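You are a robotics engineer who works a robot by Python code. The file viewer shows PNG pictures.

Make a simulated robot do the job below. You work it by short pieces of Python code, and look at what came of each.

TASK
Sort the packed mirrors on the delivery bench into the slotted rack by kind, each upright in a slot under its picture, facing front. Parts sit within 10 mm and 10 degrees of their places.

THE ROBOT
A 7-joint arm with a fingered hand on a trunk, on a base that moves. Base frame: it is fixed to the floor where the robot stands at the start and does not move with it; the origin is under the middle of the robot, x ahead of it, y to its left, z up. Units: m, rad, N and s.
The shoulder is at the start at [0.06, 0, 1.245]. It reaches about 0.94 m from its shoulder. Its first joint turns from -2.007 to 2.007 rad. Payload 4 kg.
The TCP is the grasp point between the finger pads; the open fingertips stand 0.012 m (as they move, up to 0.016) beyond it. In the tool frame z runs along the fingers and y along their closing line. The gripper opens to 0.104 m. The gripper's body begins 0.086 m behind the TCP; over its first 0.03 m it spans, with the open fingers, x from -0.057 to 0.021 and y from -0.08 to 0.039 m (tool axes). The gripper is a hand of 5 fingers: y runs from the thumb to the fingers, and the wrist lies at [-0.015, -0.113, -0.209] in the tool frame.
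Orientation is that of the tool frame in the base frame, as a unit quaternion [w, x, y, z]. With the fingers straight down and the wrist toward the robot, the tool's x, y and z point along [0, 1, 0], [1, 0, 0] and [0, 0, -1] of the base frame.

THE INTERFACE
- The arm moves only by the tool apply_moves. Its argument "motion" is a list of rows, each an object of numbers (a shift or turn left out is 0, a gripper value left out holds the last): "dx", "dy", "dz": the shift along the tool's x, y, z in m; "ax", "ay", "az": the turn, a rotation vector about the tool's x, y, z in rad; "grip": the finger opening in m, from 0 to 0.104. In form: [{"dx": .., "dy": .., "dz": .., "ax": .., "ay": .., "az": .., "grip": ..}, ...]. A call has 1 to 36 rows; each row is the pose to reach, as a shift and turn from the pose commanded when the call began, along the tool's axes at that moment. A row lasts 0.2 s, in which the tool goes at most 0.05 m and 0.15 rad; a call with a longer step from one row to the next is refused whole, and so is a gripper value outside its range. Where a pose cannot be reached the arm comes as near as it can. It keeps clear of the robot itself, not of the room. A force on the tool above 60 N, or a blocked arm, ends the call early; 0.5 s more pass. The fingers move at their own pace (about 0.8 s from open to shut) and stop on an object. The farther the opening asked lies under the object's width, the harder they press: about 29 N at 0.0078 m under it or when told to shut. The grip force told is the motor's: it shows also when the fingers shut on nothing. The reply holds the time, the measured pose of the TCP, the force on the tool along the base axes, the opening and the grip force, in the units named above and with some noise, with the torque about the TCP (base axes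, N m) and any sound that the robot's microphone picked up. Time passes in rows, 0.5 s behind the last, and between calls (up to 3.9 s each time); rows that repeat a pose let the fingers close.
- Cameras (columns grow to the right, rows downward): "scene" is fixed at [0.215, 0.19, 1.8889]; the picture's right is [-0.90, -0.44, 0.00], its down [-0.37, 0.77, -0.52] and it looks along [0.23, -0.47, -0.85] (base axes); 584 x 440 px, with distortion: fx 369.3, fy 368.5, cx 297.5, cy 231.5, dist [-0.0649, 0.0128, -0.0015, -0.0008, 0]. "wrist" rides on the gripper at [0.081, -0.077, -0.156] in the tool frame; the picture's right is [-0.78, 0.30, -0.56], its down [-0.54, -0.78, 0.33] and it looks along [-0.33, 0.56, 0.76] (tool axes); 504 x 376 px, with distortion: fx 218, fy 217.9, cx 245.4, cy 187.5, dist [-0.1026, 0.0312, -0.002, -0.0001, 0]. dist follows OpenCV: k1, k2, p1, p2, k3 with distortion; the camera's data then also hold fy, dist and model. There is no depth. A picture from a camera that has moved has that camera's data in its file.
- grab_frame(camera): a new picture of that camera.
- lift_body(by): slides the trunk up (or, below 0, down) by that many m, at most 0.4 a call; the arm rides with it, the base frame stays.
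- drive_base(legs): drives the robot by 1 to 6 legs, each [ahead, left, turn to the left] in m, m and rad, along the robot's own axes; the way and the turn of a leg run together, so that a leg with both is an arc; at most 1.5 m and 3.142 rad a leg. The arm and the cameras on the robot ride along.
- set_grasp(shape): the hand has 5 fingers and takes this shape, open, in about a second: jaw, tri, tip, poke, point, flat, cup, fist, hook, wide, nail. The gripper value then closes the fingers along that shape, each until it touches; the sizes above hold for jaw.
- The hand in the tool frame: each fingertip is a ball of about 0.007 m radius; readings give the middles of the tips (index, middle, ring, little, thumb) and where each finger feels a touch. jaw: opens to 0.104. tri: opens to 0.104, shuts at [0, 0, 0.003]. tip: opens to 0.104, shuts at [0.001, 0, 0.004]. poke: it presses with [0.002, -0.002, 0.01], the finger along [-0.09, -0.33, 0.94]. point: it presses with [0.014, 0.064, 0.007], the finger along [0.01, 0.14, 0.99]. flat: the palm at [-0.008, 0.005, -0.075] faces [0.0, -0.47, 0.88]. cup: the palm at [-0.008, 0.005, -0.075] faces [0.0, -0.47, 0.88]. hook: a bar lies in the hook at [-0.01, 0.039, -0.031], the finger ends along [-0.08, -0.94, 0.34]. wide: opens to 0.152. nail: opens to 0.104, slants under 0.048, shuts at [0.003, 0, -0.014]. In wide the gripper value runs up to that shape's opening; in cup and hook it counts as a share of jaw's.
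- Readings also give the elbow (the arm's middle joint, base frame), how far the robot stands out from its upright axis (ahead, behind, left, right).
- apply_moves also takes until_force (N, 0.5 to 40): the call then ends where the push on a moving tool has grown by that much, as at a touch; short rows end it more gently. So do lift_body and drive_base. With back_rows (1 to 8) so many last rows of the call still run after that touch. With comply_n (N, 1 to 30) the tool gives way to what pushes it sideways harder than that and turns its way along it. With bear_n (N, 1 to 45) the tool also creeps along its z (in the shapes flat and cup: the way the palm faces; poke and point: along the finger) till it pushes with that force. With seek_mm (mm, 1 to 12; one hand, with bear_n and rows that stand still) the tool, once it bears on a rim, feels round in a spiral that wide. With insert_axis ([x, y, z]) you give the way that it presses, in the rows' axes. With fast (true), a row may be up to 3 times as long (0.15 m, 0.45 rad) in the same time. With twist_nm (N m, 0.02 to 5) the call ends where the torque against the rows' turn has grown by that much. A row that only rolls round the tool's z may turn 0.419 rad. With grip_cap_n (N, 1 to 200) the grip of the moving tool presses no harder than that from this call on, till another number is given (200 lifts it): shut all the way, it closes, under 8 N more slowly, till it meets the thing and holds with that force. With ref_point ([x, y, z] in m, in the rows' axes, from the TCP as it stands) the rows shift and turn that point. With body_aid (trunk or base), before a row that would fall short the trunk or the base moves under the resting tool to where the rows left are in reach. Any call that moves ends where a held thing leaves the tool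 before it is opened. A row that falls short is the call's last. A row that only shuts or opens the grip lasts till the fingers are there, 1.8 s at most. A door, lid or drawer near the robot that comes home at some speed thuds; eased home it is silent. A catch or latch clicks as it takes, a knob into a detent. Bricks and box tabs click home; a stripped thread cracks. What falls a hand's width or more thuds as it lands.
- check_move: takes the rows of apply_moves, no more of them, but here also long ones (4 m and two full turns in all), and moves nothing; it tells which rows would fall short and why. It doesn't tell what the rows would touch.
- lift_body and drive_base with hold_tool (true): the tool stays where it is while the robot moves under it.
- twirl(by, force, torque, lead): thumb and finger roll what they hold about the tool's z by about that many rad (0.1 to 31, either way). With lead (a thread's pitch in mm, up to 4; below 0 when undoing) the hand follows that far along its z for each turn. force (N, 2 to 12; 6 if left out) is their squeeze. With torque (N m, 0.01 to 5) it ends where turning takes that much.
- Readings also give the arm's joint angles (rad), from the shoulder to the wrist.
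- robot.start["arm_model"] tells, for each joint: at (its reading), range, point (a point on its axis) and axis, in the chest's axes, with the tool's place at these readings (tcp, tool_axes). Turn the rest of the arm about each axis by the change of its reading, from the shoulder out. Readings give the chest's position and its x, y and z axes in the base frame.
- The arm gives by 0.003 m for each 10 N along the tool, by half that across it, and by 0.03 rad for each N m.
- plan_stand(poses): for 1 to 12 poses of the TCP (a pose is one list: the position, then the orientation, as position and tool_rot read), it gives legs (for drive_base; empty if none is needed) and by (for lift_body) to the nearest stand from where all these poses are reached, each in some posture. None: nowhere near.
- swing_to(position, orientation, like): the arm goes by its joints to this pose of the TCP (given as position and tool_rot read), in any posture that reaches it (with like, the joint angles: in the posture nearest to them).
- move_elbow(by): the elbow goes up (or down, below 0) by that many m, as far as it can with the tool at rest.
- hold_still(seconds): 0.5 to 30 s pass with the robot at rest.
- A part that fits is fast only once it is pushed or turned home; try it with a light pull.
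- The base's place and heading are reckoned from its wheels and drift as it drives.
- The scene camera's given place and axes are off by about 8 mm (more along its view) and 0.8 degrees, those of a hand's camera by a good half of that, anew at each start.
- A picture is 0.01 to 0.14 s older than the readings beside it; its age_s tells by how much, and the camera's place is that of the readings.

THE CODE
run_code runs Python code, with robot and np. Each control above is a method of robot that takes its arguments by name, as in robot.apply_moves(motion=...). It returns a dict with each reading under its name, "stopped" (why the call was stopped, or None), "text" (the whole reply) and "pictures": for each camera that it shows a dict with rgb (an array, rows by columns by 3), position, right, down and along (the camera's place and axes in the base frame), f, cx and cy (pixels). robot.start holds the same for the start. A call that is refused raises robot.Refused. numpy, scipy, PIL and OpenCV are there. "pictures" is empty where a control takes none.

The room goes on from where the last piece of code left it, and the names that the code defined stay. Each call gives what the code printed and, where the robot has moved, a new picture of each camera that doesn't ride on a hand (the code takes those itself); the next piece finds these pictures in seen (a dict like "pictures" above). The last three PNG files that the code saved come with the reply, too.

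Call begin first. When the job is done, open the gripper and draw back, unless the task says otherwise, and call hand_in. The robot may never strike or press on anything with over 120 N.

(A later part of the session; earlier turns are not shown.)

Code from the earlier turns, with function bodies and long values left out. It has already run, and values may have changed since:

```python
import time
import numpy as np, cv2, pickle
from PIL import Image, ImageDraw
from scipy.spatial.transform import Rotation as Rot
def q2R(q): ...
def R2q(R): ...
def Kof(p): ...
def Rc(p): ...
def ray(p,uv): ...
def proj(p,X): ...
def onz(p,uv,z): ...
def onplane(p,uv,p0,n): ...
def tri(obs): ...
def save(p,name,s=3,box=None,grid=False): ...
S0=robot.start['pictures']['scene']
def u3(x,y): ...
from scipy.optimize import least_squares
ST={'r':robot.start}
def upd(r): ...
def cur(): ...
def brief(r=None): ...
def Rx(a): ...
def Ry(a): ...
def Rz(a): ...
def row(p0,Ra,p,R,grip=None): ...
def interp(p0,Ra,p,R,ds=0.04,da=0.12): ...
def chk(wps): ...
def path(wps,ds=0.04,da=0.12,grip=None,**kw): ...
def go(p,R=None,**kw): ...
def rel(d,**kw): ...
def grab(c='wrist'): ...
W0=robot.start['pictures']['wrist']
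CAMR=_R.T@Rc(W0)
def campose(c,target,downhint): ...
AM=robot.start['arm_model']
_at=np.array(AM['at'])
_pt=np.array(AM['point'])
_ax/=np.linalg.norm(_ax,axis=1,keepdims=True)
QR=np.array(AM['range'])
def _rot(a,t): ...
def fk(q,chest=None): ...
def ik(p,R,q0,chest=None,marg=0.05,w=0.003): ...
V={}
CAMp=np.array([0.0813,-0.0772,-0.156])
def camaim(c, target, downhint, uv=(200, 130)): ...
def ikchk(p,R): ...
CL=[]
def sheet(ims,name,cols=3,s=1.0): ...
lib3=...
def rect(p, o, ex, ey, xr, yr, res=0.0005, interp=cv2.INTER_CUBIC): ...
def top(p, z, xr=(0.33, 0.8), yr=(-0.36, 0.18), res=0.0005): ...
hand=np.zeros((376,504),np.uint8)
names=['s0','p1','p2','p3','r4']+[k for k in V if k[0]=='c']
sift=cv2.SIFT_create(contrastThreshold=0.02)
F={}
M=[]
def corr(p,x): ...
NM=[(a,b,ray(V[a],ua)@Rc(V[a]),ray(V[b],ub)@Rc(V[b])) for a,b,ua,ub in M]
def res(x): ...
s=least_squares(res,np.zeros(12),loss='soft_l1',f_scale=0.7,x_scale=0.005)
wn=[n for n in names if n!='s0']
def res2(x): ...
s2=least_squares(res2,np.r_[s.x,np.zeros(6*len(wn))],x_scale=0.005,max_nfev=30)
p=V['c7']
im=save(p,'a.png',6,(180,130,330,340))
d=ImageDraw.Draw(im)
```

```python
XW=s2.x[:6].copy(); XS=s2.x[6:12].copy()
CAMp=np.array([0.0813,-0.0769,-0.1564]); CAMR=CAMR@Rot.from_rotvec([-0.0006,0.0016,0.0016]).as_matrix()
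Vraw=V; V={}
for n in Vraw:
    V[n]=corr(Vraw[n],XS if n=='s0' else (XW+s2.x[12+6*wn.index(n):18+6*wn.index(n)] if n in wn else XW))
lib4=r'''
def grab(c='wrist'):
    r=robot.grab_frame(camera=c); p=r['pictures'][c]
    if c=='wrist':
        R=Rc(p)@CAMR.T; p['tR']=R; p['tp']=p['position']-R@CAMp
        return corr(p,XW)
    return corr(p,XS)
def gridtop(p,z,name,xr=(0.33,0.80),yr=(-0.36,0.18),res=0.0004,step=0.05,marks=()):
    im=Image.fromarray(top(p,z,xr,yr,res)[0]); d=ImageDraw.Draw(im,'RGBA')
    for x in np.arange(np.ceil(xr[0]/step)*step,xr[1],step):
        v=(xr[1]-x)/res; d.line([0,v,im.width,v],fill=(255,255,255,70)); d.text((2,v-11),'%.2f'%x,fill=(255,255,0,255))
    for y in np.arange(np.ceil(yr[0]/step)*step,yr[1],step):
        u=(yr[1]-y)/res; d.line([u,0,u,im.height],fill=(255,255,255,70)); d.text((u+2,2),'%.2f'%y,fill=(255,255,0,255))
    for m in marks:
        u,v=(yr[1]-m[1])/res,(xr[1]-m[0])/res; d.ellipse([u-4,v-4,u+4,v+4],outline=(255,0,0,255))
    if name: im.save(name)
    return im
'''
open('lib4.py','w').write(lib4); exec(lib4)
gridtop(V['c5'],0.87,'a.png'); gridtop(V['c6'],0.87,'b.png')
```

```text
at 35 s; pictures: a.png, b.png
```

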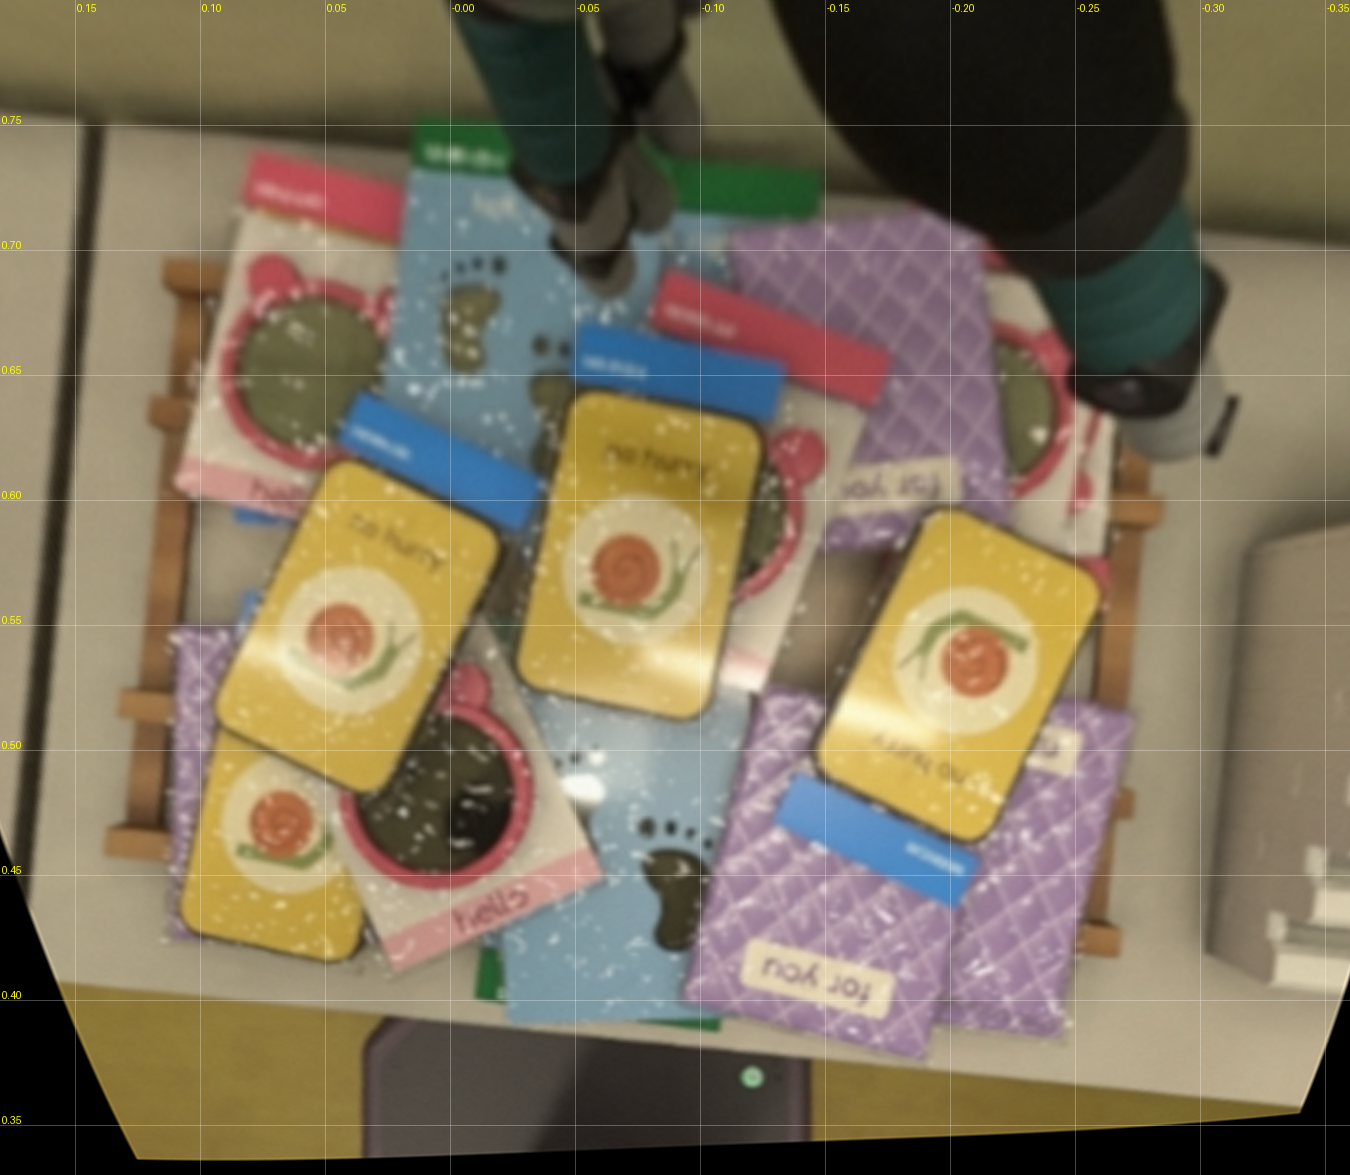

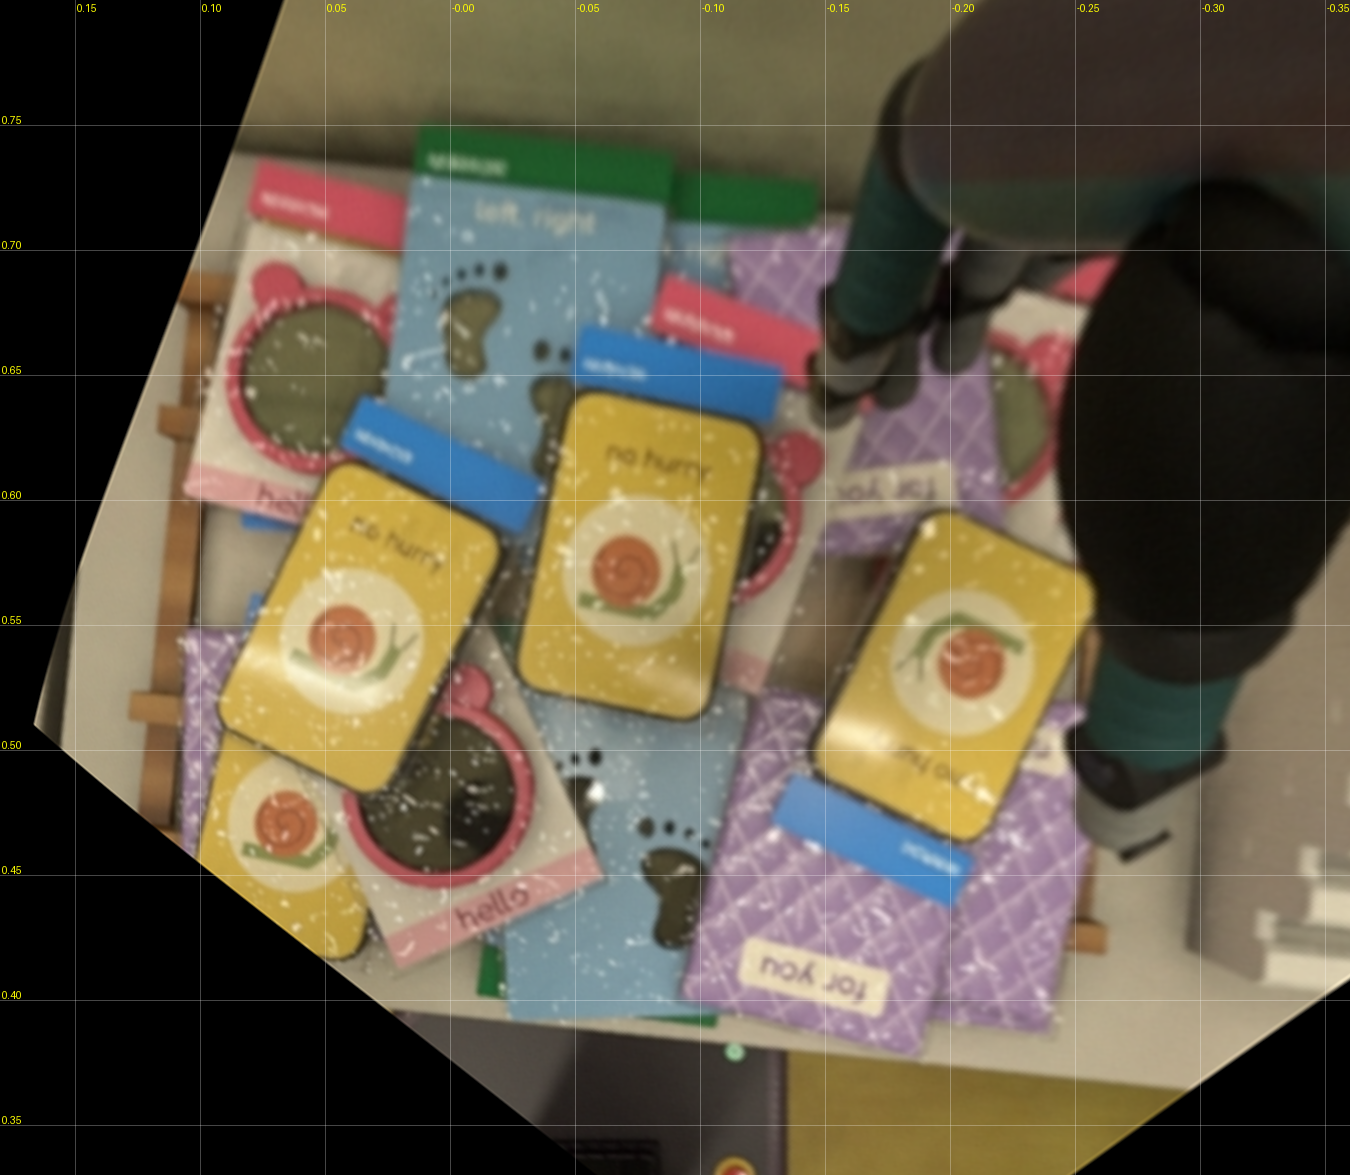

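```python
D={'r1':[[(322,440),(521,535),(717,626)],[(356,367),(557,469),(745,570)],[(400,293),(591,405)],[(441,220),(623,343),(800,461)],[(482,150),(657,278),(827,406)]],
'r2':[[(118,310),(336,441),(558,573),(724,675)],[(159,238),(374,375),(597,518),(760,626)],[(202,160),(416,310),(636,463),(797,577)],[(246,84),(459,242),(678,406)],[(290,5),(507,174),(721,349)]],
'r3':[[(412,410),(547,573),(709,752),None,(952,1018)],[(459,362),(598,527),(761,716),None,(1000,992)],[(515,308),(656,477),(821,680),None,(1057,968)],[(573,248),(716,431),(881,635)],[(635,186),(783,376)]],
'r4':[[(618,488),(757,428),(893,376),(982,340),(1050,315)],[(598,412),(750,363),(888,320),(982,292),(1056,272)],[(580,335),(742,294),(888,260),(982,238),(1060,223)],[(560,247),(731,218),(886,196),(982,185),(1060,178)],[(538,152),(723,137),(884,130),(985,127),(1062,124)]]}
P={}
for i in range(5):
    for j in range(5):
        ob=[(V[n],u3(*D[n][i][j])) for n in D if j<len(D[n][i]) and D[n][i][j]]
        if len(ob)>1: P[i,j],e=tri(ob); print(i,j,P[i,j],e)
A=np.array([[1,i,0,0,0] if j==0 else [1,i,j==1,j==2,j==3] for (i,j) in P if j<4],float); B=np.array([P[k] for k in P if k[1]<4])
c=np.linalg.lstsq(A,B,rcond=None)[0]; print(c); print(np.degrees(np.arctan2(c[1,1],c[1,0])),np.degrees(np.arctan2(c[2:,0],-c[2:,1])))
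```

```text
0 0 [ 0.4207 -0.351   0.8422] [0.9 0.4 0.1 0.6]
0 1 [ 0.4116 -0.45    0.8388] [1.4 0.1 2.1 0.7]
0 2 [ 0.3987 -0.5751  0.8419] [0.7 0.5 1.3 0.5]
0 3 [ 0.3864 -0.6918  0.84  ] [0.8 0.6]
0 4 [ 0.3734 -0.8228  0.833 ] [0.8 0.5]
1 0 [ 0.453  -0.3536  0.8586] [0.9 0.7 1.4 1.5]
1 1 [ 0.4437 -0.4527  0.8592] [1.3 0.2 1.9 0.9]
1 2 [ 0.4314 -0.5784  0.8586] [1.  0.2 1.7 0.9]
1 3 [ 0.4191 -0.6947  0.8573] [0.6 0.5]
1 4 [ 0.4049 -0.8124  0.8601] [0.6 0.4]
2 0 [ 0.4856 -0.3573  0.8769] [0.9 0.1 1.5 0.8]
2 1 [ 0.476  -0.456   0.8771] [1.2 0.7 1.1 0.7]
2 2 [ 0.4628 -0.5826  0.8763] [0.8 1.6 1. ]
2 3 [ 0.4525 -0.6982  0.875 ] [1.2 1. ]
2 4 [ 0.4378 -0.815   0.8804] [1.2 0.8]
3 0 [ 0.5179 -0.3603  0.8954] [1.3 1.3 1.2 1. ]
3 1 [ 0.5083 -0.4593  0.8942] [1.1 0.5 2.3 1.4]
3 2 [ 0.4953 -0.5846  0.8959] [0.9 1.  1.1 1. ]
4 0 [ 0.5498 -0.3632  0.9138] [1.8 2.2 0.9 1.2]
4 1 [ 0.5409 -0.4628  0.9132] [1.8 1.1 1.8 0.7]
4 2 [ 0.528  -0.5881  0.9139] [1.3 1.8 0.3]
[[ 0.4207 -0.3507  0.8411]
 [ 0.0323 -0.0032  0.0181]
 [-0.0093 -0.0991 -0.0009]
 [-0.0221 -0.2247 -0.0001]
 [-0.0337 -0.341  -0.0018]]
-5.617959720739617 [-5.3568 -5.6307 -5.6418]
at 35 s; pictures: none, as the robot has not moved
```

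```python
RK={'o':np.array([0.4207,-0.3507,0.0]),'yaw':-5.6}
def rkaxes():
    a=np.radians(RK['yaw']); return np.array([np.cos(a),np.sin(a),0]),np.array([np.sin(a),-np.cos(a),0])
def rk(u,v,z):
    eu,ev=rkaxes(); return RK['o']+u*eu+v*ev+np.array([0,0,z])
def tork(X):
    eu,ev=rkaxes(); d=np.array(X)-RK['o']; return np.stack([d@eu,d@ev,d[...,2]],-1)
def gridrect(p,o,ex,ey,xr,yr,res=0.0002,step=0.01,name=None,gain=1):
    a=rect(p,o,ex,ey,xr,yr,res)[0]
    if gain!=1: a=np.clip((a.astype(float)-np.median(a))*gain+128,0,255).astype(np.uint8)
    im=Image.fromarray(a); d=ImageDraw.Draw(im,'RGBA')
    for x in np.arange(np.ceil(xr[0]/step)*step,xr[1],step):
        u=(x-xr[0])/res; d.line([u,0,u,im.height],fill=(0,255,255,50)); d.text((u+2,2),'%d'%round(x*1000),fill=(255,0,0,255))
    for y in np.arange(np.ceil(yr[0]/step)*step,yr[1],step):
        v=(yr[1]-y)/res; d.line([0,v,im.width,v],fill=(0,255,255,50)); d.text((2,v-11),'%d'%round(y*1000),fill=(255,0,0,255))
    if name: im.save(name)
    return im
eu,ev=rkaxes()
ims=[gridrect(V[n],rk(0,-0.002,0),eu,[0,0,1],(-0.04,0.2),(0.80,0.96),0.0003,gain=1.8) for n in ['r4','c5','c8','c6']]
sheet(ims,'a.png',2)
```

```text
at 35 s; pictures: a.png
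```

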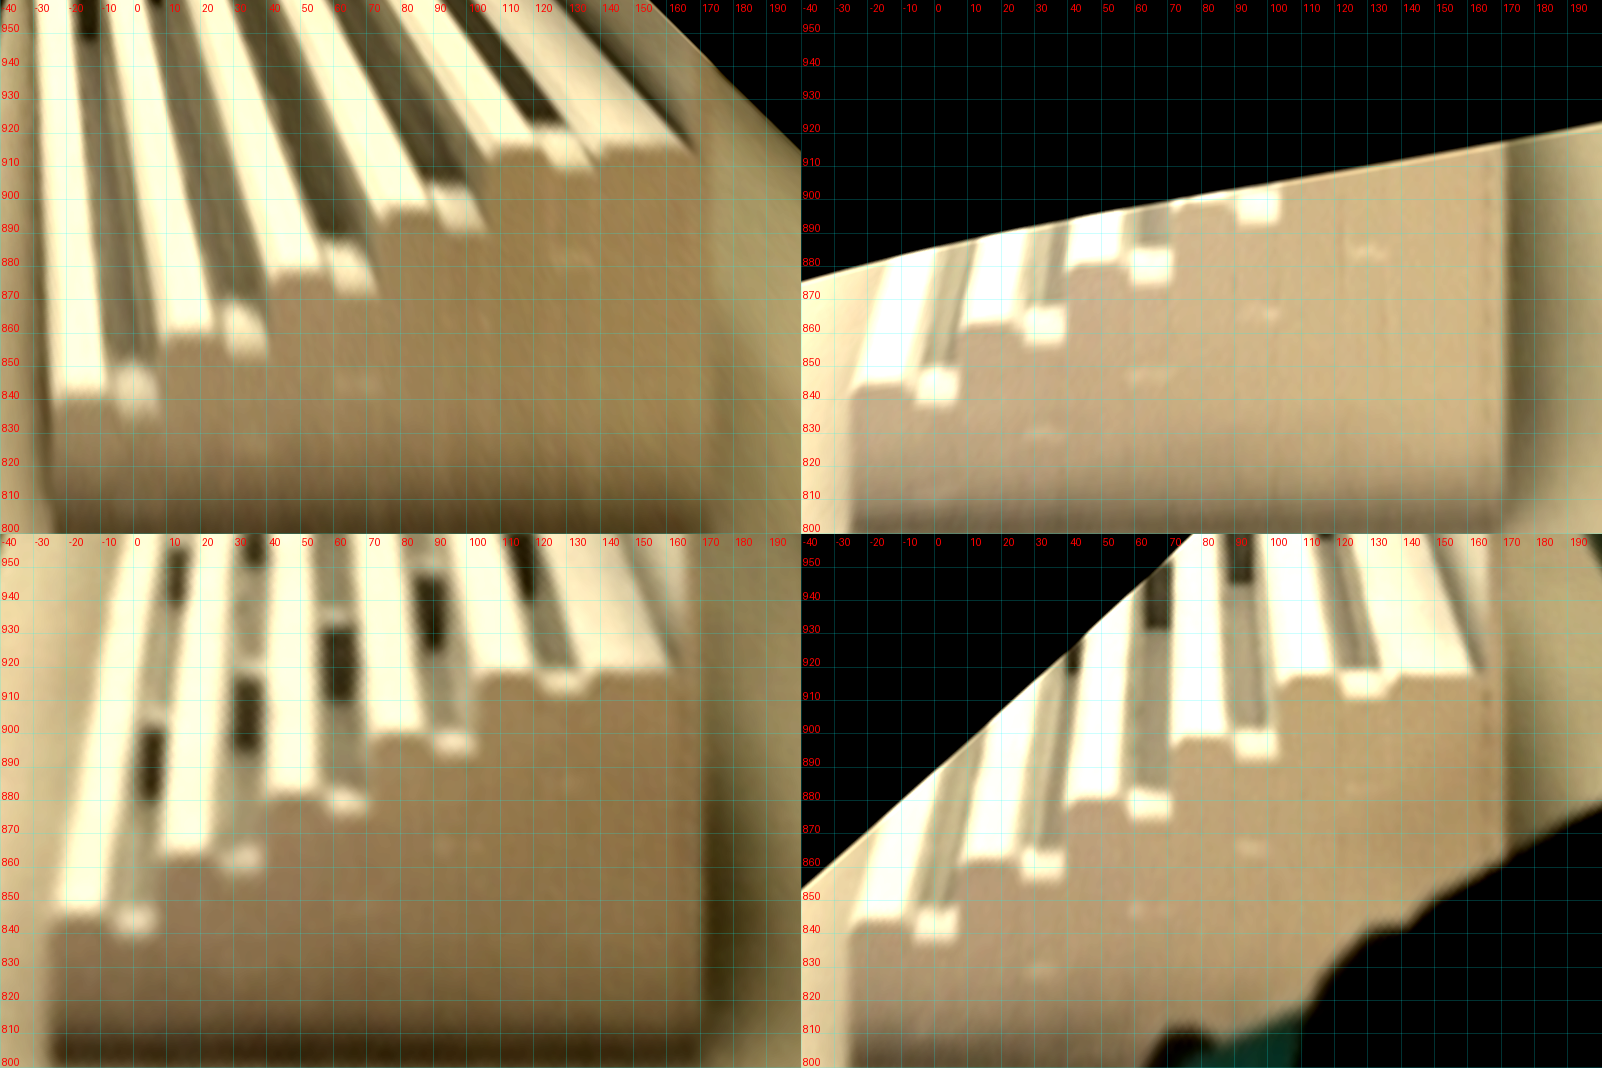

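```python
ims=[gridrect(V[n],rk(0,0,0.80),ev,eu,(-0.65,0.6),(-0.15,0.42),0.0013,step=0.05) for n in ['s0','p1','c7','c8','r3','r4']]
sheet(ims,'a.png',2)
```

```text
at 35 s; pictures: a.png
```

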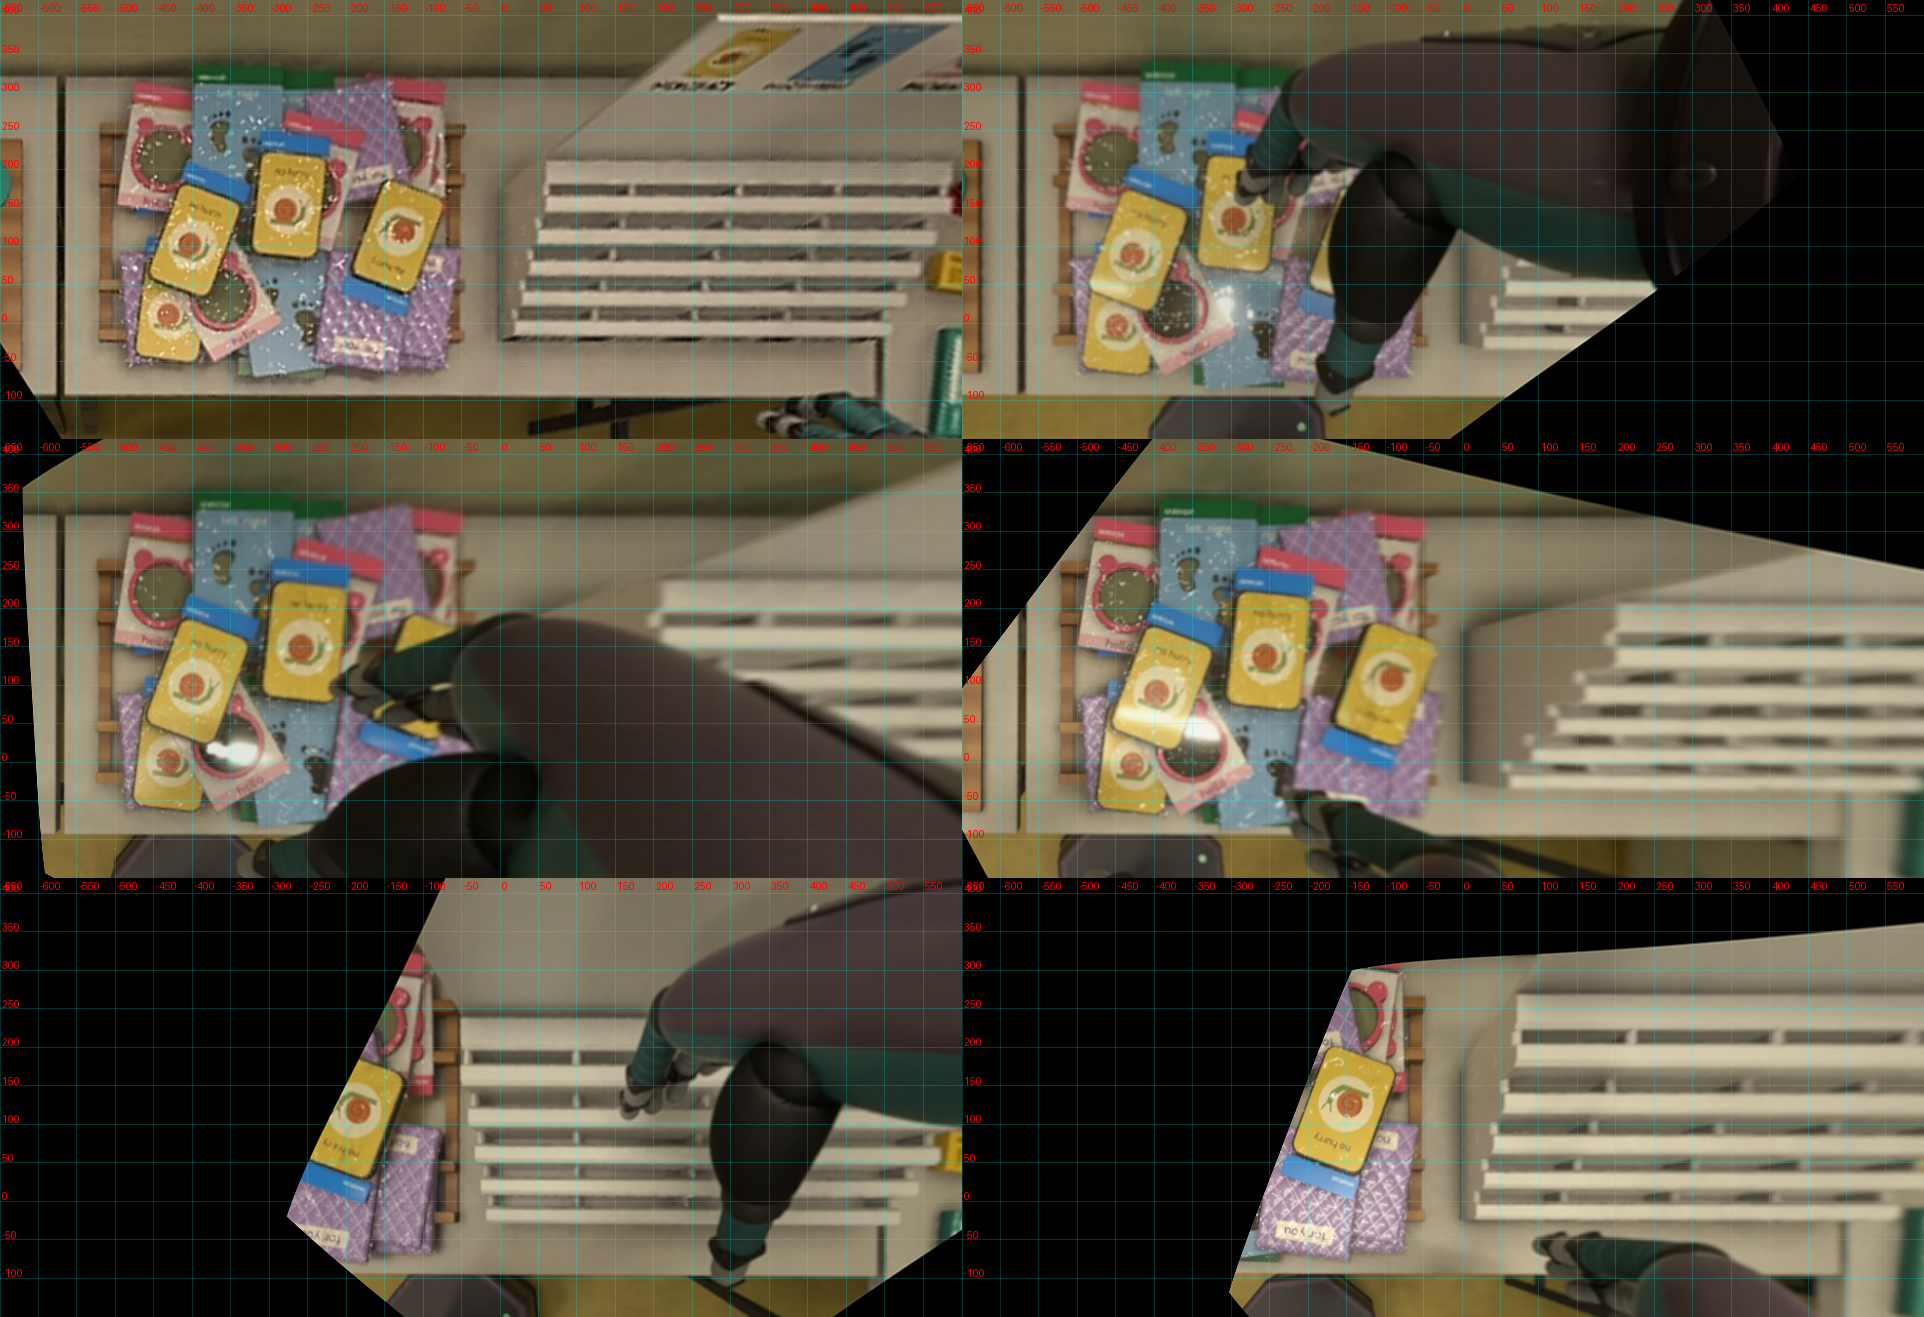

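```python
def wallscore(u):
    L=[]
    for n in ['s0','c0','c7','p1','c5','c1','p2','c6']:
        im,uu,vv=rect(V[n],rk(u,0,0),ev,[0,0,1],(-0.7,0.0),(0.93,1.3),0.004)
        h,w=V[n]['rgb'].shape[:2]; ok=(uu>3)&(uu<w-4)&(vv>3)&(vv<h-4)
        if n!='s0': ok&=cv2.remap(hand,uu.astype(np.float32),vv.astype(np.float32),cv2.INTER_NEAREST)==0
        ok=cv2.erode(ok.astype(np.uint8),np.ones((15,15)))>0
        g=np.log(im.mean(2)+5); g=cv2.GaussianBlur(g,(0,0),1)-cv2.GaussianBlur(g,(0,0),4); L.append((np.clip(g,-.03,.03),ok))
    n=d1=d2=0
    for i in range(len(L)):
        for j in range(i):
            m=L[i][1]&L[j][1]; n+=(L[i][0]*L[j][0])[m].sum(); d1+=(L[i][0]**2)[m].sum(); d2+=(L[j][0]**2)[m].sum()
    return n/np.sqrt(d1*d2)
print([(round(u,2),round(wallscore(u),2)) for u in np.arange(0.30,0.48,0.01)])
print('right table corner',tork(onz(V['s0'],(447,190),0.8)), onz(V['s0'],(447,190),0.8))
print('board TL',tork(tri([(V['s0'],u3(802,455)),(corr(W0,XW),u3(903,190))])[0]))
print('board TR',tork(tri([(V['s0'],u3(1054,178)),(V['r1'],u3(1487,380))])[0]))
print('feet',onz(V['s0'],u3(1080,787),0.0),onz(V['s0'],u3(1190,808),0.0),onz(V['p3'],u3(200,785),0.0),onz(V['p3'],u3(150,760),0.0))
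print('robot base',[onz(V['s0'],u3(*a),0.3) for a in [(905,1255),(965,1120),(1100,1075)]])
```

```text
[(np.float64(0.3), np.float64(-0.05)), (np.float64(0.31), np.float64(0.03)), (np.float64(0.32), np.float64(0.36)), (np.float64(0.33), np.float64(0.44)), (np.float64(0.34), np.float64(0.09)), (np.float64(0.35), np.float64(-0.05)), (np.float64(0.36), np.float64(-0.07)), (np.float64(0.37), np.float64(-0.06)), (np.float64(0.38), np.float64(-0.02)), (np.float64(0.39), np.float64(-0.01)), (np.float64(0.4), np.float64(-0.03)), (np.float64(0.41), np.float64(0.01)), (np.float64(0.42), np.float64(0.02)), (np.float64(0.43), np.float64(0.04)), (np.float64(0.44), np.float64(0.04)), (np.float64(0.45), np.float64(0.0)), (np.float64(0.46), np.float64(0.01)), (np.float64(0.47), np.float64(0.01))]
right table corner [-0.2865  0.4822  0.8   ] [ 0.0886 -0.8026  0.8   ]
board TL [ 0.1642 -0.005   1.1916]
board TR [0.1631 0.4634 1.1905]
feet [ 0.3168 -0.7959  0.    ] [ 0.1127 -0.8463  0.    ] [0.4135 0.1844 0.    ] [ 0.4191  0.2528 -0.    ]
robot base [array([0.2533, 0.1003, 0.3   ]), array([ 0.2544, -0.09  ,  0.3   ]), array([ 0.1089, -0.2287,  0.3   ])]
at 35 s; pictures: none, as the robot has not moved
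```

```python
lib5=r'''
ZU=np.array([0,0,1.])
def Rtool(y,z):
    y=np.array(y,float);z=np.array(z,float);z/=np.linalg.norm(z);y=y-z*(y@z);y/=np.linalg.norm(y)
    return np.stack([np.cross(y,z),y,z],1)
def boxd(X,lo,hi):
    d=np.maximum(np.array(lo)-X,X-np.array(hi)); return np.linalg.norm(np.maximum(d,0),axis=-1)+np.minimum(d.max(-1),0)
OBS={'wall':([0.327,-3,0],[1,3,3]),'board':([0.163,-0.006,0.8],[0.171,0.466,1.192]),'table':([-0.094,-2,0.76],[0.33,0.49,0.80]),'table2':([-0.29,0.48,0.76],[0.33,2,0.83])}
def toolspheres(p,R):
    S=[(p+R@np.array(c),r) for c,r in [((0.081,-0.077,-0.166),0.028),((0.04,-0.09,-0.18),0.025),((-0.015,-0.02,-0.10),0.042),((-0.015,-0.055,-0.125),0.045),((-0.015,-0.085,-0.17),0.045)]]
    return S
def armspheres(q,chest=None):
    p,R,P=fk(q,chest); S=toolspheres(p,R)
    for t in np.linspace(0,1,6): S.append((P[1]+(P[3]-P[1])*t,0.07))
    for t in np.linspace(0,1,8): S.append((P[3]+(P[5]-P[3])*t,0.07-0.022*min(1,t*2)))
    return S
def clear(q,chest=None):
    S=armspheres(q,chest); X=tork(np.array([s[0] for s in S])); r=np.array([s[1] for s in S])
    best=(9,None,None)
    for k,(lo,hi) in OBS.items():
        d=boxd(X,lo,hi)-r; i=d.argmin()
        if d[i]<best[0]: best=(round(float(d[i]),3),k,int(i))
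    return best
def jac(q,chest):
    t,R=chest; pts=[];ax=[]
    for i in range(7):
        pts.append(R@_pt[i]+t); ax.append(R@_ax[i])
        Ri=_rot(_ax[i],q[i]-_at[i]); t=t+R@(_pt[i]-Ri@_pt[i]); R=R@Ri
    p=R@_tcp+t; ax=np.array(ax); return p,R@_tax,np.vstack([np.cross(ax,p-np.array(pts)).T,0.3*ax.T])
_tcp=np.array(AM['tcp']); _tax=np.array(AM['tool_axes']).T
def curchest(): return (np.array(ST['r']['chest position']),np.array(ST['r']['chest axes']).T)
def ik(p,R,q0,chest=None,marg=0.04,it=60):
    if chest is None: chest=curchest()
    q=np.array(q0,float); lo,hi=QR[:,0]+marg,QR[:,1]-marg
    for k in range(it):
        pp,RR,J=jac(q,chest); e=np.r_[p-pp,0.3*cv2.Rodrigues(R@RR.T)[0].ravel()]
        n=np.linalg.norm(e)
        if n<3e-4: break
        if n>0.1: e*=0.1/n
        dq=J.T@np.linalg.solve(J@J.T+4e-4*np.eye(6),e)
        bl=((q<=lo)&(dq<0))|((q>=hi)&(dq>0))
        if bl.any():
            J[:,bl]=0; dq=J.T@np.linalg.solve(J@J.T+4e-4*np.eye(6),e)
        q=np.clip(q+dq,lo,hi)
    return q,n
def margin(q): return float(np.min(np.minimum(q-QR[:,0],QR[:,1]-q)))
_rng=np.random.default_rng(0)
def iks(p,R,chest=None,n=25):
    out=[]
    for k in range(n):
        q,e=ik(p,R,QR[:,0]+(QR[:,1]-QR[:,0])*_rng.uniform(0.1,0.9,7),chest)
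        if e<1e-3: out.append(q)
    return out
'''
open('lib5.py','w').write(lib5); exec(lib5)
def chestat(u,v,z,h=0): 
    X=rk(u,v,z); return (X,Rz(h))
PS={}
for u,v in [(0.0,-0.45),(0.23,-0.45),(0.23,-0.3),(0.0,-0.12),(0.23,-0.12),(0.1,-0.12)]:
    for s in (1,-1): PS['pick',u,v,s]=(rk(u,v,0.84),Rtool(-s*ev,-ZU))
for s in (1,-1): PS['temp',s]=(rk(0,0.1626,0.885),Rtool(-s*ev,eu))
for u,v,z in [(0,0.1626,0.95),(0.11,0.05,1.08),(0.11,0.40,1.06),(0.0,0.40,0.95)]: PS['pin',u,v]=(rk(u,v,z),Rtool(eu,-ZU))
t0=time.time()
for ch in [chestat(-0.42,-0.15,1.15),chestat(-0.42,-0.15,1.245)]:
    print(ch[0])
    for k,(p,R) in PS.items():
        Q=iks(p,R,ch,16)
        if not Q: print(k,'none'); continue
        q=max(Q,key=lambda q:min(margin(q),0.4)+4*min(clear(q,ch)[0],0.05)); print(k,len(Q),np.round(q,2),round(margin(q),2),clear(q,ch))
print(time.time()-t0)
```

```text
[ 0.0173 -0.1604  1.15  ]
('pick', 0.0, -0.45, 1) 15 [-1.07  1.24 -0.95  1.82  1.93  1.29 -2.32] 0.68 (0.098, 'table', 2)
('pick', 0.0, -0.45, -1) 10 [-1.27  1.29 -0.84  1.36  0.4   1.25  2.15] 0.69 (0.098, 'table', 2)
('pick', 0.23, -0.45, 1) 15 [ 0.16  1.97  2.14  0.84  1.43 -1.31  2.14] 0.43 (0.034, 'wall', 18)
('pick', 0.23, -0.45, -1) none
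('pick', 0.23, -0.3, 1) 16 [ 0.55  1.67  1.4   1.   -0.95  1.09 -1.23] 0.92 (0.034, 'wall', 18)
('pick', 0.23, -0.3, -1) 14 [-0.75  1.72 -1.51  0.85 -2.15 -1.45 -1.49] 0.55 (-0.012, 'wall', 0)
('pick', 0.0, -0.12, 1) 12 [ 1.16  1.17  0.87  1.87 -0.35  0.69 -1.74] 0.79 (0.098, 'table', 2)
('pick', 0.0, -0.12, -1) 13 [-0.38  0.86 -0.29  2.03  2.38 -0.59 -0.6 ] 0.49 (0.098, 'table', 2)
('pick', 0.23, -0.12, 1) 13 [ 0.02  1.42 -0.81  0.89 -1.7  -1.53  0.84] 0.48 (-0.003, 'board', 17)
('pick', 0.23, -0.12, -1) 15 [-0.59  1.95 -1.86  1.14  1.44  1.42  1.21] 0.59 (-0.012, 'wall', 0)
('pick', 0.1, -0.12, 1) 11 [ 0.92  1.21  0.78  1.52 -0.16  0.84 -1.82] 1.04 (0.0, 'board', 18)
('pick', 0.1, -0.12, -1) 13 [-0.54  1.07 -0.63  1.69 -0.13  0.65  1.94] 0.96 (0.098, 'table', 2)
('temp', 1) 11 [1.46 1.35 0.17 1.46 1.14 1.56 1.94] 0.45 (0.044, 'table', 0)
('temp', -1) 9 [ 1.47  1.48  0.34  2.   -0.65 -1.62  1.1 ] 0.39 (0.028, 'table', 2)
('pin', 0, 0.1626) 13 [ 0.46  0.76 -0.74  1.87 -1.59 -0.93  1.09] 0.78 (0.141, 'board', 2)
('pin', 0.11, 0.05) 14 [-0.24  0.74 -1.27  1.77 -1.7  -1.04  1.69] 0.88 (0.031, 'board', 2)
('pin', 0.11, 0.4) 12 [ 0.89  1.38 -1.52  0.43 -1.09 -1.49  1.94] 0.4 (0.031, 'board', 2)
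('pin', 0.0, 0.4) 13 [ 1.46  1.12  0.44  0.95  0.27  0.88 -1.35] 0.5 (0.141, 'board', 2)
[ 0.0173 -0.1604  1.245 ]
('pick', 0.0, -0.45, 1) 14 [ 0.31  1.45  0.83  1.71  2.05 -0.2   2.6 ] 0.4 (0.098, 'table', 2)
('pick', 0.0, -0.45, -1) 12 [-1.15  1.42 -0.64  1.24  0.3   1.13  2.3 ] 0.7 (0.098, 'table', 2)
('pick', 0.23, -0.45, 1) 15 [ 0.15  1.84  1.43  0.67 -1.    0.96 -1.22] 0.63 (0.034, 'wall', 18)
('pick', 0.23, -0.45, -1) none
('pick', 0.23, -0.3, 1) 15 [ 0.2   1.48  0.35  0.85  0.38  0.89 -1.89] 0.82 (0.034, 'wall', 18)
('pick', 0.23, -0.3, -1) 14 [-0.05  1.66  0.89  0.68 -1.53  1.55  2.42] 0.45 (-0.012, 'wall', 0)
('pick', 0.0, -0.12, 1) 12 [-0.19  1.44 -0.81  1.75 -1.48 -1.44  0.12] 0.56 (0.098, 'table', 2)
('pick', 0.0, -0.12, -1) 10 [-0.29  1.14 -0.18  1.91  2.14 -0.54 -0.29] 0.73 (0.098, 'table', 2)
('pick', 0.23, -0.12, 1) 14 [ 0.01  1.7  -1.04  0.73  1.77  1.54 -2.3 ] 0.47 (-0.003, 'board', 17)
('pick', 0.23, -0.12, -1) 14 [-0.44  1.59 -0.88  1.01  0.38  0.91  1.69] 0.97 (-0.012, 'wall', 0)
('pick', 0.1, -0.12, 1) 14 [ 0.91  1.45  0.78  1.4  -0.33  0.77 -1.82] 1.04 (0.0, 'board', 18)
('pick', 0.1, -0.12, -1) 13 [-0.58  1.36 -0.67  1.58  0.13  0.56  1.86] 1.07 (0.098, 'table', 2)
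('temp', 1) 6 [1.38 1.61 0.06 1.22 1.21 1.62 1.89] 0.38 (0.044, 'table', 0)
('temp', -1) 13 [-0.22  2.23 -0.78  1.73 -2.11  1.32 -0.49] 0.47 (0.028, 'table', 2)
('pin', 0, 0.1626) 13 [ 0.71  0.91 -0.4   1.84 -1.44 -0.76  0.82] 0.81 (0.141, 'board', 2)
('pin', 0.11, 0.05) 14 [ 0.16  0.64 -0.64  1.85 -1.69 -0.64  1.46] 0.81 (0.031, 'board', 2)
('pin', 0.11, 0.4) 14 [ 1.34  1.38  1.    0.55 -0.46  1.03 -0.96] 0.51 (0.031, 'board', 2)
('pin', 0.0, 0.4) 15 [ 1.18  1.26 -0.19  0.92 -2.13 -0.93  1.41] 0.73 (0.141, 'board', 2)
15.73429274559021
at 35 s; pictures: none, as the robot has not moved
```

```python
def simpath(q,wps,chest=None,verbose=False):
    if chest is None: chest=curchest()
    pp,RR,_=fk(q,chest); out=[]
    for p,R in wps:
        m=9;c=(9,);E=0;J=0
        for a,b in interp(pp,RR,p,R,0.03,0.1):
            q2,e=ik(a,b,q,chest,it=25); J=max(J,np.abs(q2-q).max()); q=q2; m=min(m,margin(q)); c=min(c,clear(q,chest)); E=max(E,e)
        pp,RR=np.array(p),R; out.append((m,c,E,J,q))
        if verbose: print('  q',np.round(q,2),'m %.2f e %.3f jump %.2f'%(m,E,J),c,'elb',np.round(tork(fk(q,chest)[2][3]),2))
    return q,out
RP=Rtool(eu,-ZU)
def cycle(s,u,v):
    Rk=Rtool(-s*ev,-ZU); Rt=Rtool(-s*ev,eu)
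    return [(rk(0.02,-0.15,1.05),RP),(rk(u,v,1.0),Rk),(rk(u,v,0.84),Rk),(rk(u,v,1.0),Rk),(rk(0.0,-0.1,1.05),Rk),(rk(0,0.16,1.0),Rt),(rk(0,0.16,0.885),Rt),(rk(-0.06,0.16,0.885),Rt),(rk(-0.06,0.16,1.05),Rt),(rk(0,0.16,1.05),RP),(rk(0,0.16,0.95),RP),(rk(0,0.16,1.1),RP),(rk(0.1,0.4,1.1),RP),(rk(0.0,0.1,1.1),RP),(rk(0.02,-0.15,1.05),RP)]
for ch in [chestat(-0.44,-0.12,1.15),chestat(-0.44,-0.12,1.245)]:
  for s in (1,-1):
    q0,e=ik(rk(0.02,-0.15,1.05),RP,[-0.3,0.8,-1,2.1,1.9,0.9,-2.0],ch)
    print(ch[0],s,e); simpath(q0,cycle(s,0.1,-0.35),ch,True)
```

```text
[-0.0055 -0.1883  1.15  ] 1 3.9937292078147794e-05
  q [-1.16  0.34 -1.37  2.23  1.14  0.36 -0.99] m 0.42 e 0.000 jump 0.00 (0.166, 'board', 2) elb [-0.34 -0.24  1.48]
  q [-0.55  0.8  -0.65  1.5   1.23  1.22 -2.03] m 0.44 e 0.000 jump 0.13 (0.164, 'wall', 18) elb [-0.18 -0.28  1.39]
  q [-0.46  1.11 -0.51  1.48  1.44  1.06 -2.28] m 0.72 e 0.000 jump 0.06 (0.098, 'table', 2) elb [-0.12 -0.29  1.31]
  q [-0.55  0.8  -0.65  1.5   1.23  1.22 -2.03] m 0.75 e 0.000 jump 0.06 (0.125, 'table', 2) elb [-0.18 -0.28  1.39]
  q [-0.22  0.56 -0.86  1.81  0.96  1.48 -2.46] m 0.52 e 0.000 jump 0.06 (0.092, 'board', 18) elb [-0.2  -0.19  1.45]
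  q [ 1.79  2.65  2.46  1.72 -1.24  1.54 -2.62] m 0.04 e 0.073 jump 1.03 (0.111, 'table', 0) elb [-0.4   0.04  0.84]
  q [ 1.91  2.67  2.21  1.47 -1.2   1.55 -2.95] m 0.04 e 0.017 jump 0.12 (0.034, 'table', 0) elb [-0.42  0.03  0.84]
  q [ 1.91  2.67  2.36  1.44 -1.21  1.75 -2.92] m 0.04 e 0.045 jump 0.07 (0.048, 'table', 0) elb [-0.42  0.03  0.84]
  q [ 1.9   2.61  2.5   1.84 -1.14  1.62 -2.47] m 0.04 e 0.039 jump 0.09 (0.093, 'table', 0) elb [-0.42  0.05  0.85]
  q [ 1.56  2.02  2.38  1.86 -1.96  1.77  0.03] m 0.04 e 0.000 jump 0.14 (0.141, 'board', 2) elb [-0.35  0.19  1.  ]
  q [ 1.65  2.26  2.23  1.92 -2.12  1.65 -0.09] m 0.22 e 0.000 jump 0.06 (0.141, 'board', 2) elb [-0.37  0.14  0.93]
  q [ 1.51  1.91  2.45  1.81 -1.88  1.83  0.08] m 0.12 e 0.000 jump 0.06 (0.141, 'board', 2) elb [-0.33  0.2   1.04]
  q [ 1.25  1.55  2.45  0.56 -1.93  1.52 -0.68] m 0.11 e 0.000 jump 0.24 (0.041, 'board', 2) elb [-0.24  0.19  1.16]
  q [ 1.46  1.91  2.43  1.95 -1.89  1.86  0.25] m 0.12 e 0.000 jump 0.23 (0.051, 'board', 2) elb [-0.31  0.2   1.03]
  q [ 0.99  1.86  2.16  2.23 -2.11  1.93  0.96] m 0.08 e 0.000 jump 0.08 (0.131, 'board', 2) elb [-0.17  0.13  1.05]
[-0.0055 -0.1883  1.15  ] -1 3.9937292078147794e-05
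  q [-1.16  0.34 -1.37  2.23  1.14  0.36 -0.99] m 0.42 e 0.000 jump 0.00 (0.166, 'board', 2) elb [-0.34 -0.24  1.48]
  q [-1.13  1.48 -1.62  1.2   0.86  1.65  1.54] m 0.36 e 0.000 jump 0.20 (0.118, 'wall', 0) elb [-0.26 -0.45  1.18]
  q [-1.12  1.71 -1.47  1.17  1.01  1.47  1.69] m 0.39 e 0.000 jump 0.04 (0.098, 'table', 2) elb [-0.26 -0.45  1.1 ]
  q [-1.13  1.48 -1.62  1.2   0.86  1.65  1.54] m 0.36 e 0.000 jump 0.04 (0.118, 'wall', 0) elb [-0.26 -0.45  1.18]
  q [-1.15  1.32 -1.75  1.95  0.78  1.21  0.91] m 0.40 e 0.000 jump 0.11 (0.128, 'wall', 0) elb [-0.27 -0.45  1.24]
  q [-1.37  2.67 -1.01  2.3   2.82  0.44  1.47] m 0.04 e 0.076 jump 0.90 (0.098, 'table', 10) elb [-0.36 -0.29  0.84]
  q [-1.91  2.67 -0.39  2.08  2.82  0.05  1.72] m 0.04 e 0.074 jump 0.30 (0.023, 'table', 2) elb [-0.45 -0.27  0.84]
  q [-1.91  2.67 -0.33  2.07  2.82  0.01  1.75] m 0.04 e 0.069 jump 0.02 (0.024, 'table', 2) elb [-0.45 -0.27  0.84]
  q [-1.91  2.67 -0.47  2.51  2.82  0.45  1.66] m 0.04 e 0.085 jump 0.09 (0.054, 'table', 2) elb [-0.45 -0.27  0.84]
  q [ 0.04  1.56 -1.9   1.86  2.15  1.97 -1.57] m 0.04 e 0.201 jump 2.09 (0.141, 'board', 2) elb [-0.03 -0.15  1.15]
  q [-0.    1.71 -1.7   1.92  2.32  1.84 -1.65] m 0.07 e 0.000 jump 0.05 (0.141, 'board', 2) elb [-0.04 -0.16  1.1 ]
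  q [ 0.03  1.43 -1.94  1.81  2.02  1.97 -1.56] m 0.04 e 0.000 jump 0.07 (0.141, 'board', 2) elb [-0.03 -0.15  1.2 ]
  q [ 0.79  1.37 -1.72  0.56  2.2   1.59 -1.17] m 0.07 e 0.000 jump 0.24 (0.041, 'board', 2) elb [-0.12  0.09  1.22]
  q [-0.14  1.45 -1.99  1.95  1.98  1.97 -1.53] m 0.04 e 0.000 jump 0.23 (0.051, 'board', 2) elb [-0.04 -0.21  1.19]
  q [-0.93  1.74 -2.08  2.23  2.    1.77 -0.99] m 0.05 e 0.000 jump 0.09 (0.131, 'board', 2) elb [-0.2  -0.42  1.09]
[-0.0055 -0.1883  1.245 ] 1 0.00019166158171092791
  q [-0.81  0.62 -1.    2.3   2.07  0.46 -1.79] m 0.36 e 0.000 jump 0.00 (0.166, 'board', 2) elb [-0.26 -0.29  1.53]
  q [-0.59  1.03 -0.72  1.51  1.46  1.21 -2.21] m 0.38 e 0.000 jump 0.08 (0.164, 'wall', 18) elb [-0.15 -0.32  1.42]
  q [-0.49  1.37 -0.57  1.36  1.65  1.08 -2.39] m 0.61 e 0.000 jump 0.06 (0.098, 'table', 2) elb [-0.1  -0.32  1.32]
  q [-0.59  1.03 -0.72  1.51  1.46  1.21 -2.21] m 0.64 e 0.000 jump 0.06 (0.125, 'table', 2) elb [-0.15 -0.32  1.43]
  q [-0.25  0.85 -0.92  1.86  1.2   1.47 -2.7 ] m 0.30 e 0.000 jump 0.06 (0.092, 'board', 18) elb [-0.13 -0.22  1.48]
  q [ 1.91  2.67  2.23  1.53 -1.2   1.54 -2.89] m 0.04 e 0.074 jump 0.71 (0.11, 'table', 0) elb [-0.42  0.03  0.93]
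  q [ 1.91  2.67  2.14  1.35 -1.26  1.54 -2.96] m 0.04 e 0.057 jump 0.08 (0.057, 'table', 0) elb [-0.42  0.03  0.93]
  q [ 1.91  2.67  2.29  1.3  -1.28  1.75 -2.96] m 0.04 e 0.073 jump 0.07 (0.069, 'table', 0) elb [-0.42  0.03  0.93]
  q [ 1.91  2.67  2.43  1.65 -1.2   1.71 -2.7 ] m 0.04 e 0.062 jump 0.09 (0.102, 'table', 0) elb [-0.42  0.03  0.93]
  q [ 1.58  2.3   2.32  1.92 -2.17  1.71 -0.12] m 0.04 e 0.043 jump 0.14 (0.141, 'board', 2) elb [-0.36  0.13  1.01]
  q [ 1.68  2.53  2.19  1.88 -2.32  1.56 -0.29] m 0.18 e 0.000 jump 0.06 (0.141, 'board', 2) elb [-0.38  0.08  0.96]
  q [ 1.54  2.18  2.39  1.9  -2.08  1.78 -0.05] m 0.17 e 0.000 jump 0.06 (0.141, 'board', 2) elb [-0.34  0.16  1.05]
  q [ 1.29  1.76  2.49  0.71 -2.02  1.45 -0.69] m 0.08 e 0.000 jump 0.20 (0.042, 'board', 2) elb [-0.25  0.19  1.18]
  q [ 1.49  2.21  2.36  2.04 -2.12  1.82  0.11] m 0.09 e 0.000 jump 0.20 (0.05, 'board', 2) elb [-0.33  0.15  1.04]
  q [ 1.02  2.27  2.04  2.29 -2.52  1.91  0.74] m 0.10 e 0.000 jump 0.08 (0.131, 'board', 2) elb [-0.22  0.09  1.02]
[-0.0055 -0.1883  1.245 ] -1 0.00019166158171092791
  q [-0.81  0.62 -1.    2.3   2.07  0.46 -1.79] m 0.36 e 0.000 jump 0.00 (0.166, 'board', 2) elb [-0.26 -0.29  1.53]
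  q [-0.67  1.04 -0.25  1.21  2.82 -1.3  -0.82] m 0.04 e 0.000 jump 0.13 (0.118, 'wall', 0) elb [-0.16 -0.34  1.42]
  q [-0.64  1.39 -0.21  1.04  2.82 -1.15 -0.72] m 0.04 e 0.000 jump 0.06 (0.098, 'table', 2) elb [-0.13 -0.36  1.31]
  q [-0.66  1.04 -0.23  1.21  2.81 -1.31 -0.82] m 0.04 e 0.000 jump 0.06 (0.118, 'wall', 0) elb [-0.16 -0.33  1.42]
  q [-0.49  0.57 -0.43  2.01  2.58 -0.83 -0.93] m 0.07 e 0.000 jump 0.11 (0.128, 'wall', 0) elb [-0.22 -0.23  1.54]
  q [-1.91  2.67 -0.41  2.13  2.82  0.09  1.71] m 0.04 e 0.064 jump 0.79 (0.133, 'table', 3) elb [-0.45 -0.27  0.93]
  q [-1.91  2.67 -0.24  1.89  1.98 -0.24  2.6 ] m 0.04 e 0.061 jump 0.87 (0.045, 'table', 2) elb [-0.45 -0.27  0.93]
  q [-1.91  2.67 -0.09  1.88  1.91 -0.4   2.73] m 0.04 e 0.039 jump 0.06 (0.048, 'table', 2) elb [-0.45 -0.27  0.93]
  q [-1.91  2.67 -0.14  2.15  1.71 -0.31  2.96] m 0.04 e 0.061 jump 0.17 (0.081, 'table', 2) elb [-0.45 -0.27  0.93]
  q [ 0.42  2.5  -2.53  1.94  0.16 -1.97  2.34] m 0.04 e 0.104 jump 1.84 (0.11, 'table', 10) elb [-0.18 -0.06  0.97]
  q [ 0.42  2.65 -2.5   1.88  0.24 -1.89  2.3 ] m 0.04 e 0.028 jump 0.06 (0.116, 'table', 10) elb [-0.22 -0.07  0.94]
  q [ 0.39  2.41 -2.53  1.94  0.1  -1.97  2.34] m 0.04 e 0.070 jump 0.06 (0.116, 'table', 10) elb [-0.16 -0.06  0.98]
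  q [ 0.82  1.72 -2.35  0.71 -0.23 -1.65  2.04] m 0.04 e 0.061 jump 0.21 (0.042, 'board', 2) elb [-0.12  0.1   1.19]
  q [-0.14  1.72 -1.88  2.04 -0.88 -1.97  1.62] m 0.04 e 0.000 jump 0.20 (0.05, 'board', 2) elb [-0.04 -0.21  1.19]
  q [-1.03  1.92 -1.79  2.29 -0.88 -1.62  2.17] m 0.06 e 0.000 jump 0.10 (0.131, 'board', 2) elb [-0.24 -0.42  1.13]
at 35 s; pictures: none, as the robot has not moved
```

```python
def cyc2(s):
    Rk=Rtool(-s*ev,-ZU); Rt=Rtool(-s*ev,eu)
    return [(rk(0.1,-0.35,1.0),Rk),(rk(0.1,-0.35,0.84),Rk),(rk(0.1,-0.35,1.0),Rk),(rk(0.02,-0.15,1.03),Rk),(rk(0.0,0.16,1.03),Rk),(rk(0,0.16,1.0),Rt),(rk(0,0.16,0.885),Rt),(rk(-0.05,0.16,0.885),Rt),(rk(-0.05,0.16,1.03),Rt),(rk(0,0.16,1.03),RP),(rk(0,0.16,0.95),RP),(rk(0,0.16,1.1),RP),(rk(0.1,0.4,1.1),RP),(rk(0.0,0.1,1.1),RP),(rk(0.02,-0.15,1.05),RP)]
t0=time.time(); RES={}
for bv in (-0.2,-0.12):
  for z in (1.15,1.3):
    ch=chestat(-0.45,bv,z)
    for s in (1,-1):
        W=cyc2(s); Q=iks(*W[6],ch,14); best=None
        for q in Q:
            if fk(q,ch)[2][3][2]<0.95: continue
            _,o1=simpath(q,W[5::-1],ch); _,o2=simpath(q,W[7:],ch); o=o1+o2
            sc=min(min(a[0] for a in o),0.5)-20*max(a[2] for a in o)-max(0,max(a[3] for a in o)-0.3)
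            if best is None or sc>best[0]: best=(sc,q,o1,o2)
        RES[bv,z,s]=best
        if best: print(bv,z,s,round(best[0],2),np.round(best[1],2),[round(a[0],2) for a in best[2][::-1]],[round(a[0],2) for a in best[3]],[round(a[2],2) for a in best[2][::-1]+best[3] if a[2]>0.002])
print(time.time()-t0)
```

```text
-0.2 1.15 1 -0.67 [ 1.54  1.45  0.37  1.24 -2.16 -1.49 -0.99] [0.35, 0.36, 0.32, 0.16, 0.15, 0.37] [0.33, 0.28, 0.28, 0.61, 0.48, 0.04, 0.04, 0.33] [np.float64(0.03), np.float64(0.01)]
-0.2 1.15 -1 -0.67 [ 0.99  1.38 -0.05  1.86 -0.25 -1.67  1.6 ] [0.74, 0.78, 0.74, 0.73, 0.48, 0.35] [0.23, 0.25, 0.42, 0.97, 0.86, 0.04, 0.04, 0.47] [np.float64(0.03), np.float64(0.01)]
-0.2 1.3 1 -0.57 [ 1.12  1.89 -0.42  0.76 -1.35 -1.9  -1.06] [0.75, 0.77, 0.56, 0.22, 0.08, 0.04] [0.04, 0.04, 0.08, 1.02, 0.99, 0.04, 0.07, 0.42] [np.float64(0.02)]
-0.2 1.3 -1 -0.57 [ 0.49  1.94 -0.5   1.42  0.4  -1.62  2.1 ] [0.46, 0.45, 0.53, 0.57, 0.41, 0.34] [0.28, 0.22, 0.13, 0.19, 0.04, 0.04, 0.04, 0.05] [np.float64(0.02)]
-0.12 1.15 1 0.03 [ 0.91  1.4  -0.42  1.53 -1.43 -1.97 -1.3 ] [0.74, 0.77, 0.59, 0.18, 0.09, 0.04] [0.04, 0.04, 0.07, 0.76, 0.69, 0.46, 0.57, 0.16] []
-0.12 1.15 -1 -1.59 [ 1.19  1.45  0.26  2.01  2.73  1.76 -1.93] [0.24, 0.27, 0.24, 0.54, 0.04, 0.04] [0.16, 0.12, 0.19, 0.76, 0.63, 0.46, 0.52, 0.4] [np.float64(0.03)]
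-0.12 1.3 1 0.29 [ 1.23  1.75 -0.01  1.12 -1.77 -1.64 -1.3 ] [0.89, 0.91, 0.82, 0.54, 0.42, 0.37] [0.32, 0.3, 0.33, 0.79, 0.76, 0.64, 0.62, 0.39] []
-0.12 1.3 -1 0.06 [ 0.48  1.88 -0.26  1.56  0.34 -1.78  1.91] [0.78, 0.79, 0.78, 0.7, 0.27, 0.19] [0.11, 0.06, 0.06, 0.25, 0.1, 0.12, 0.1, 0.12] []
86.56982564926147
at 35 s; pictures: none, as the robot has not moved
```

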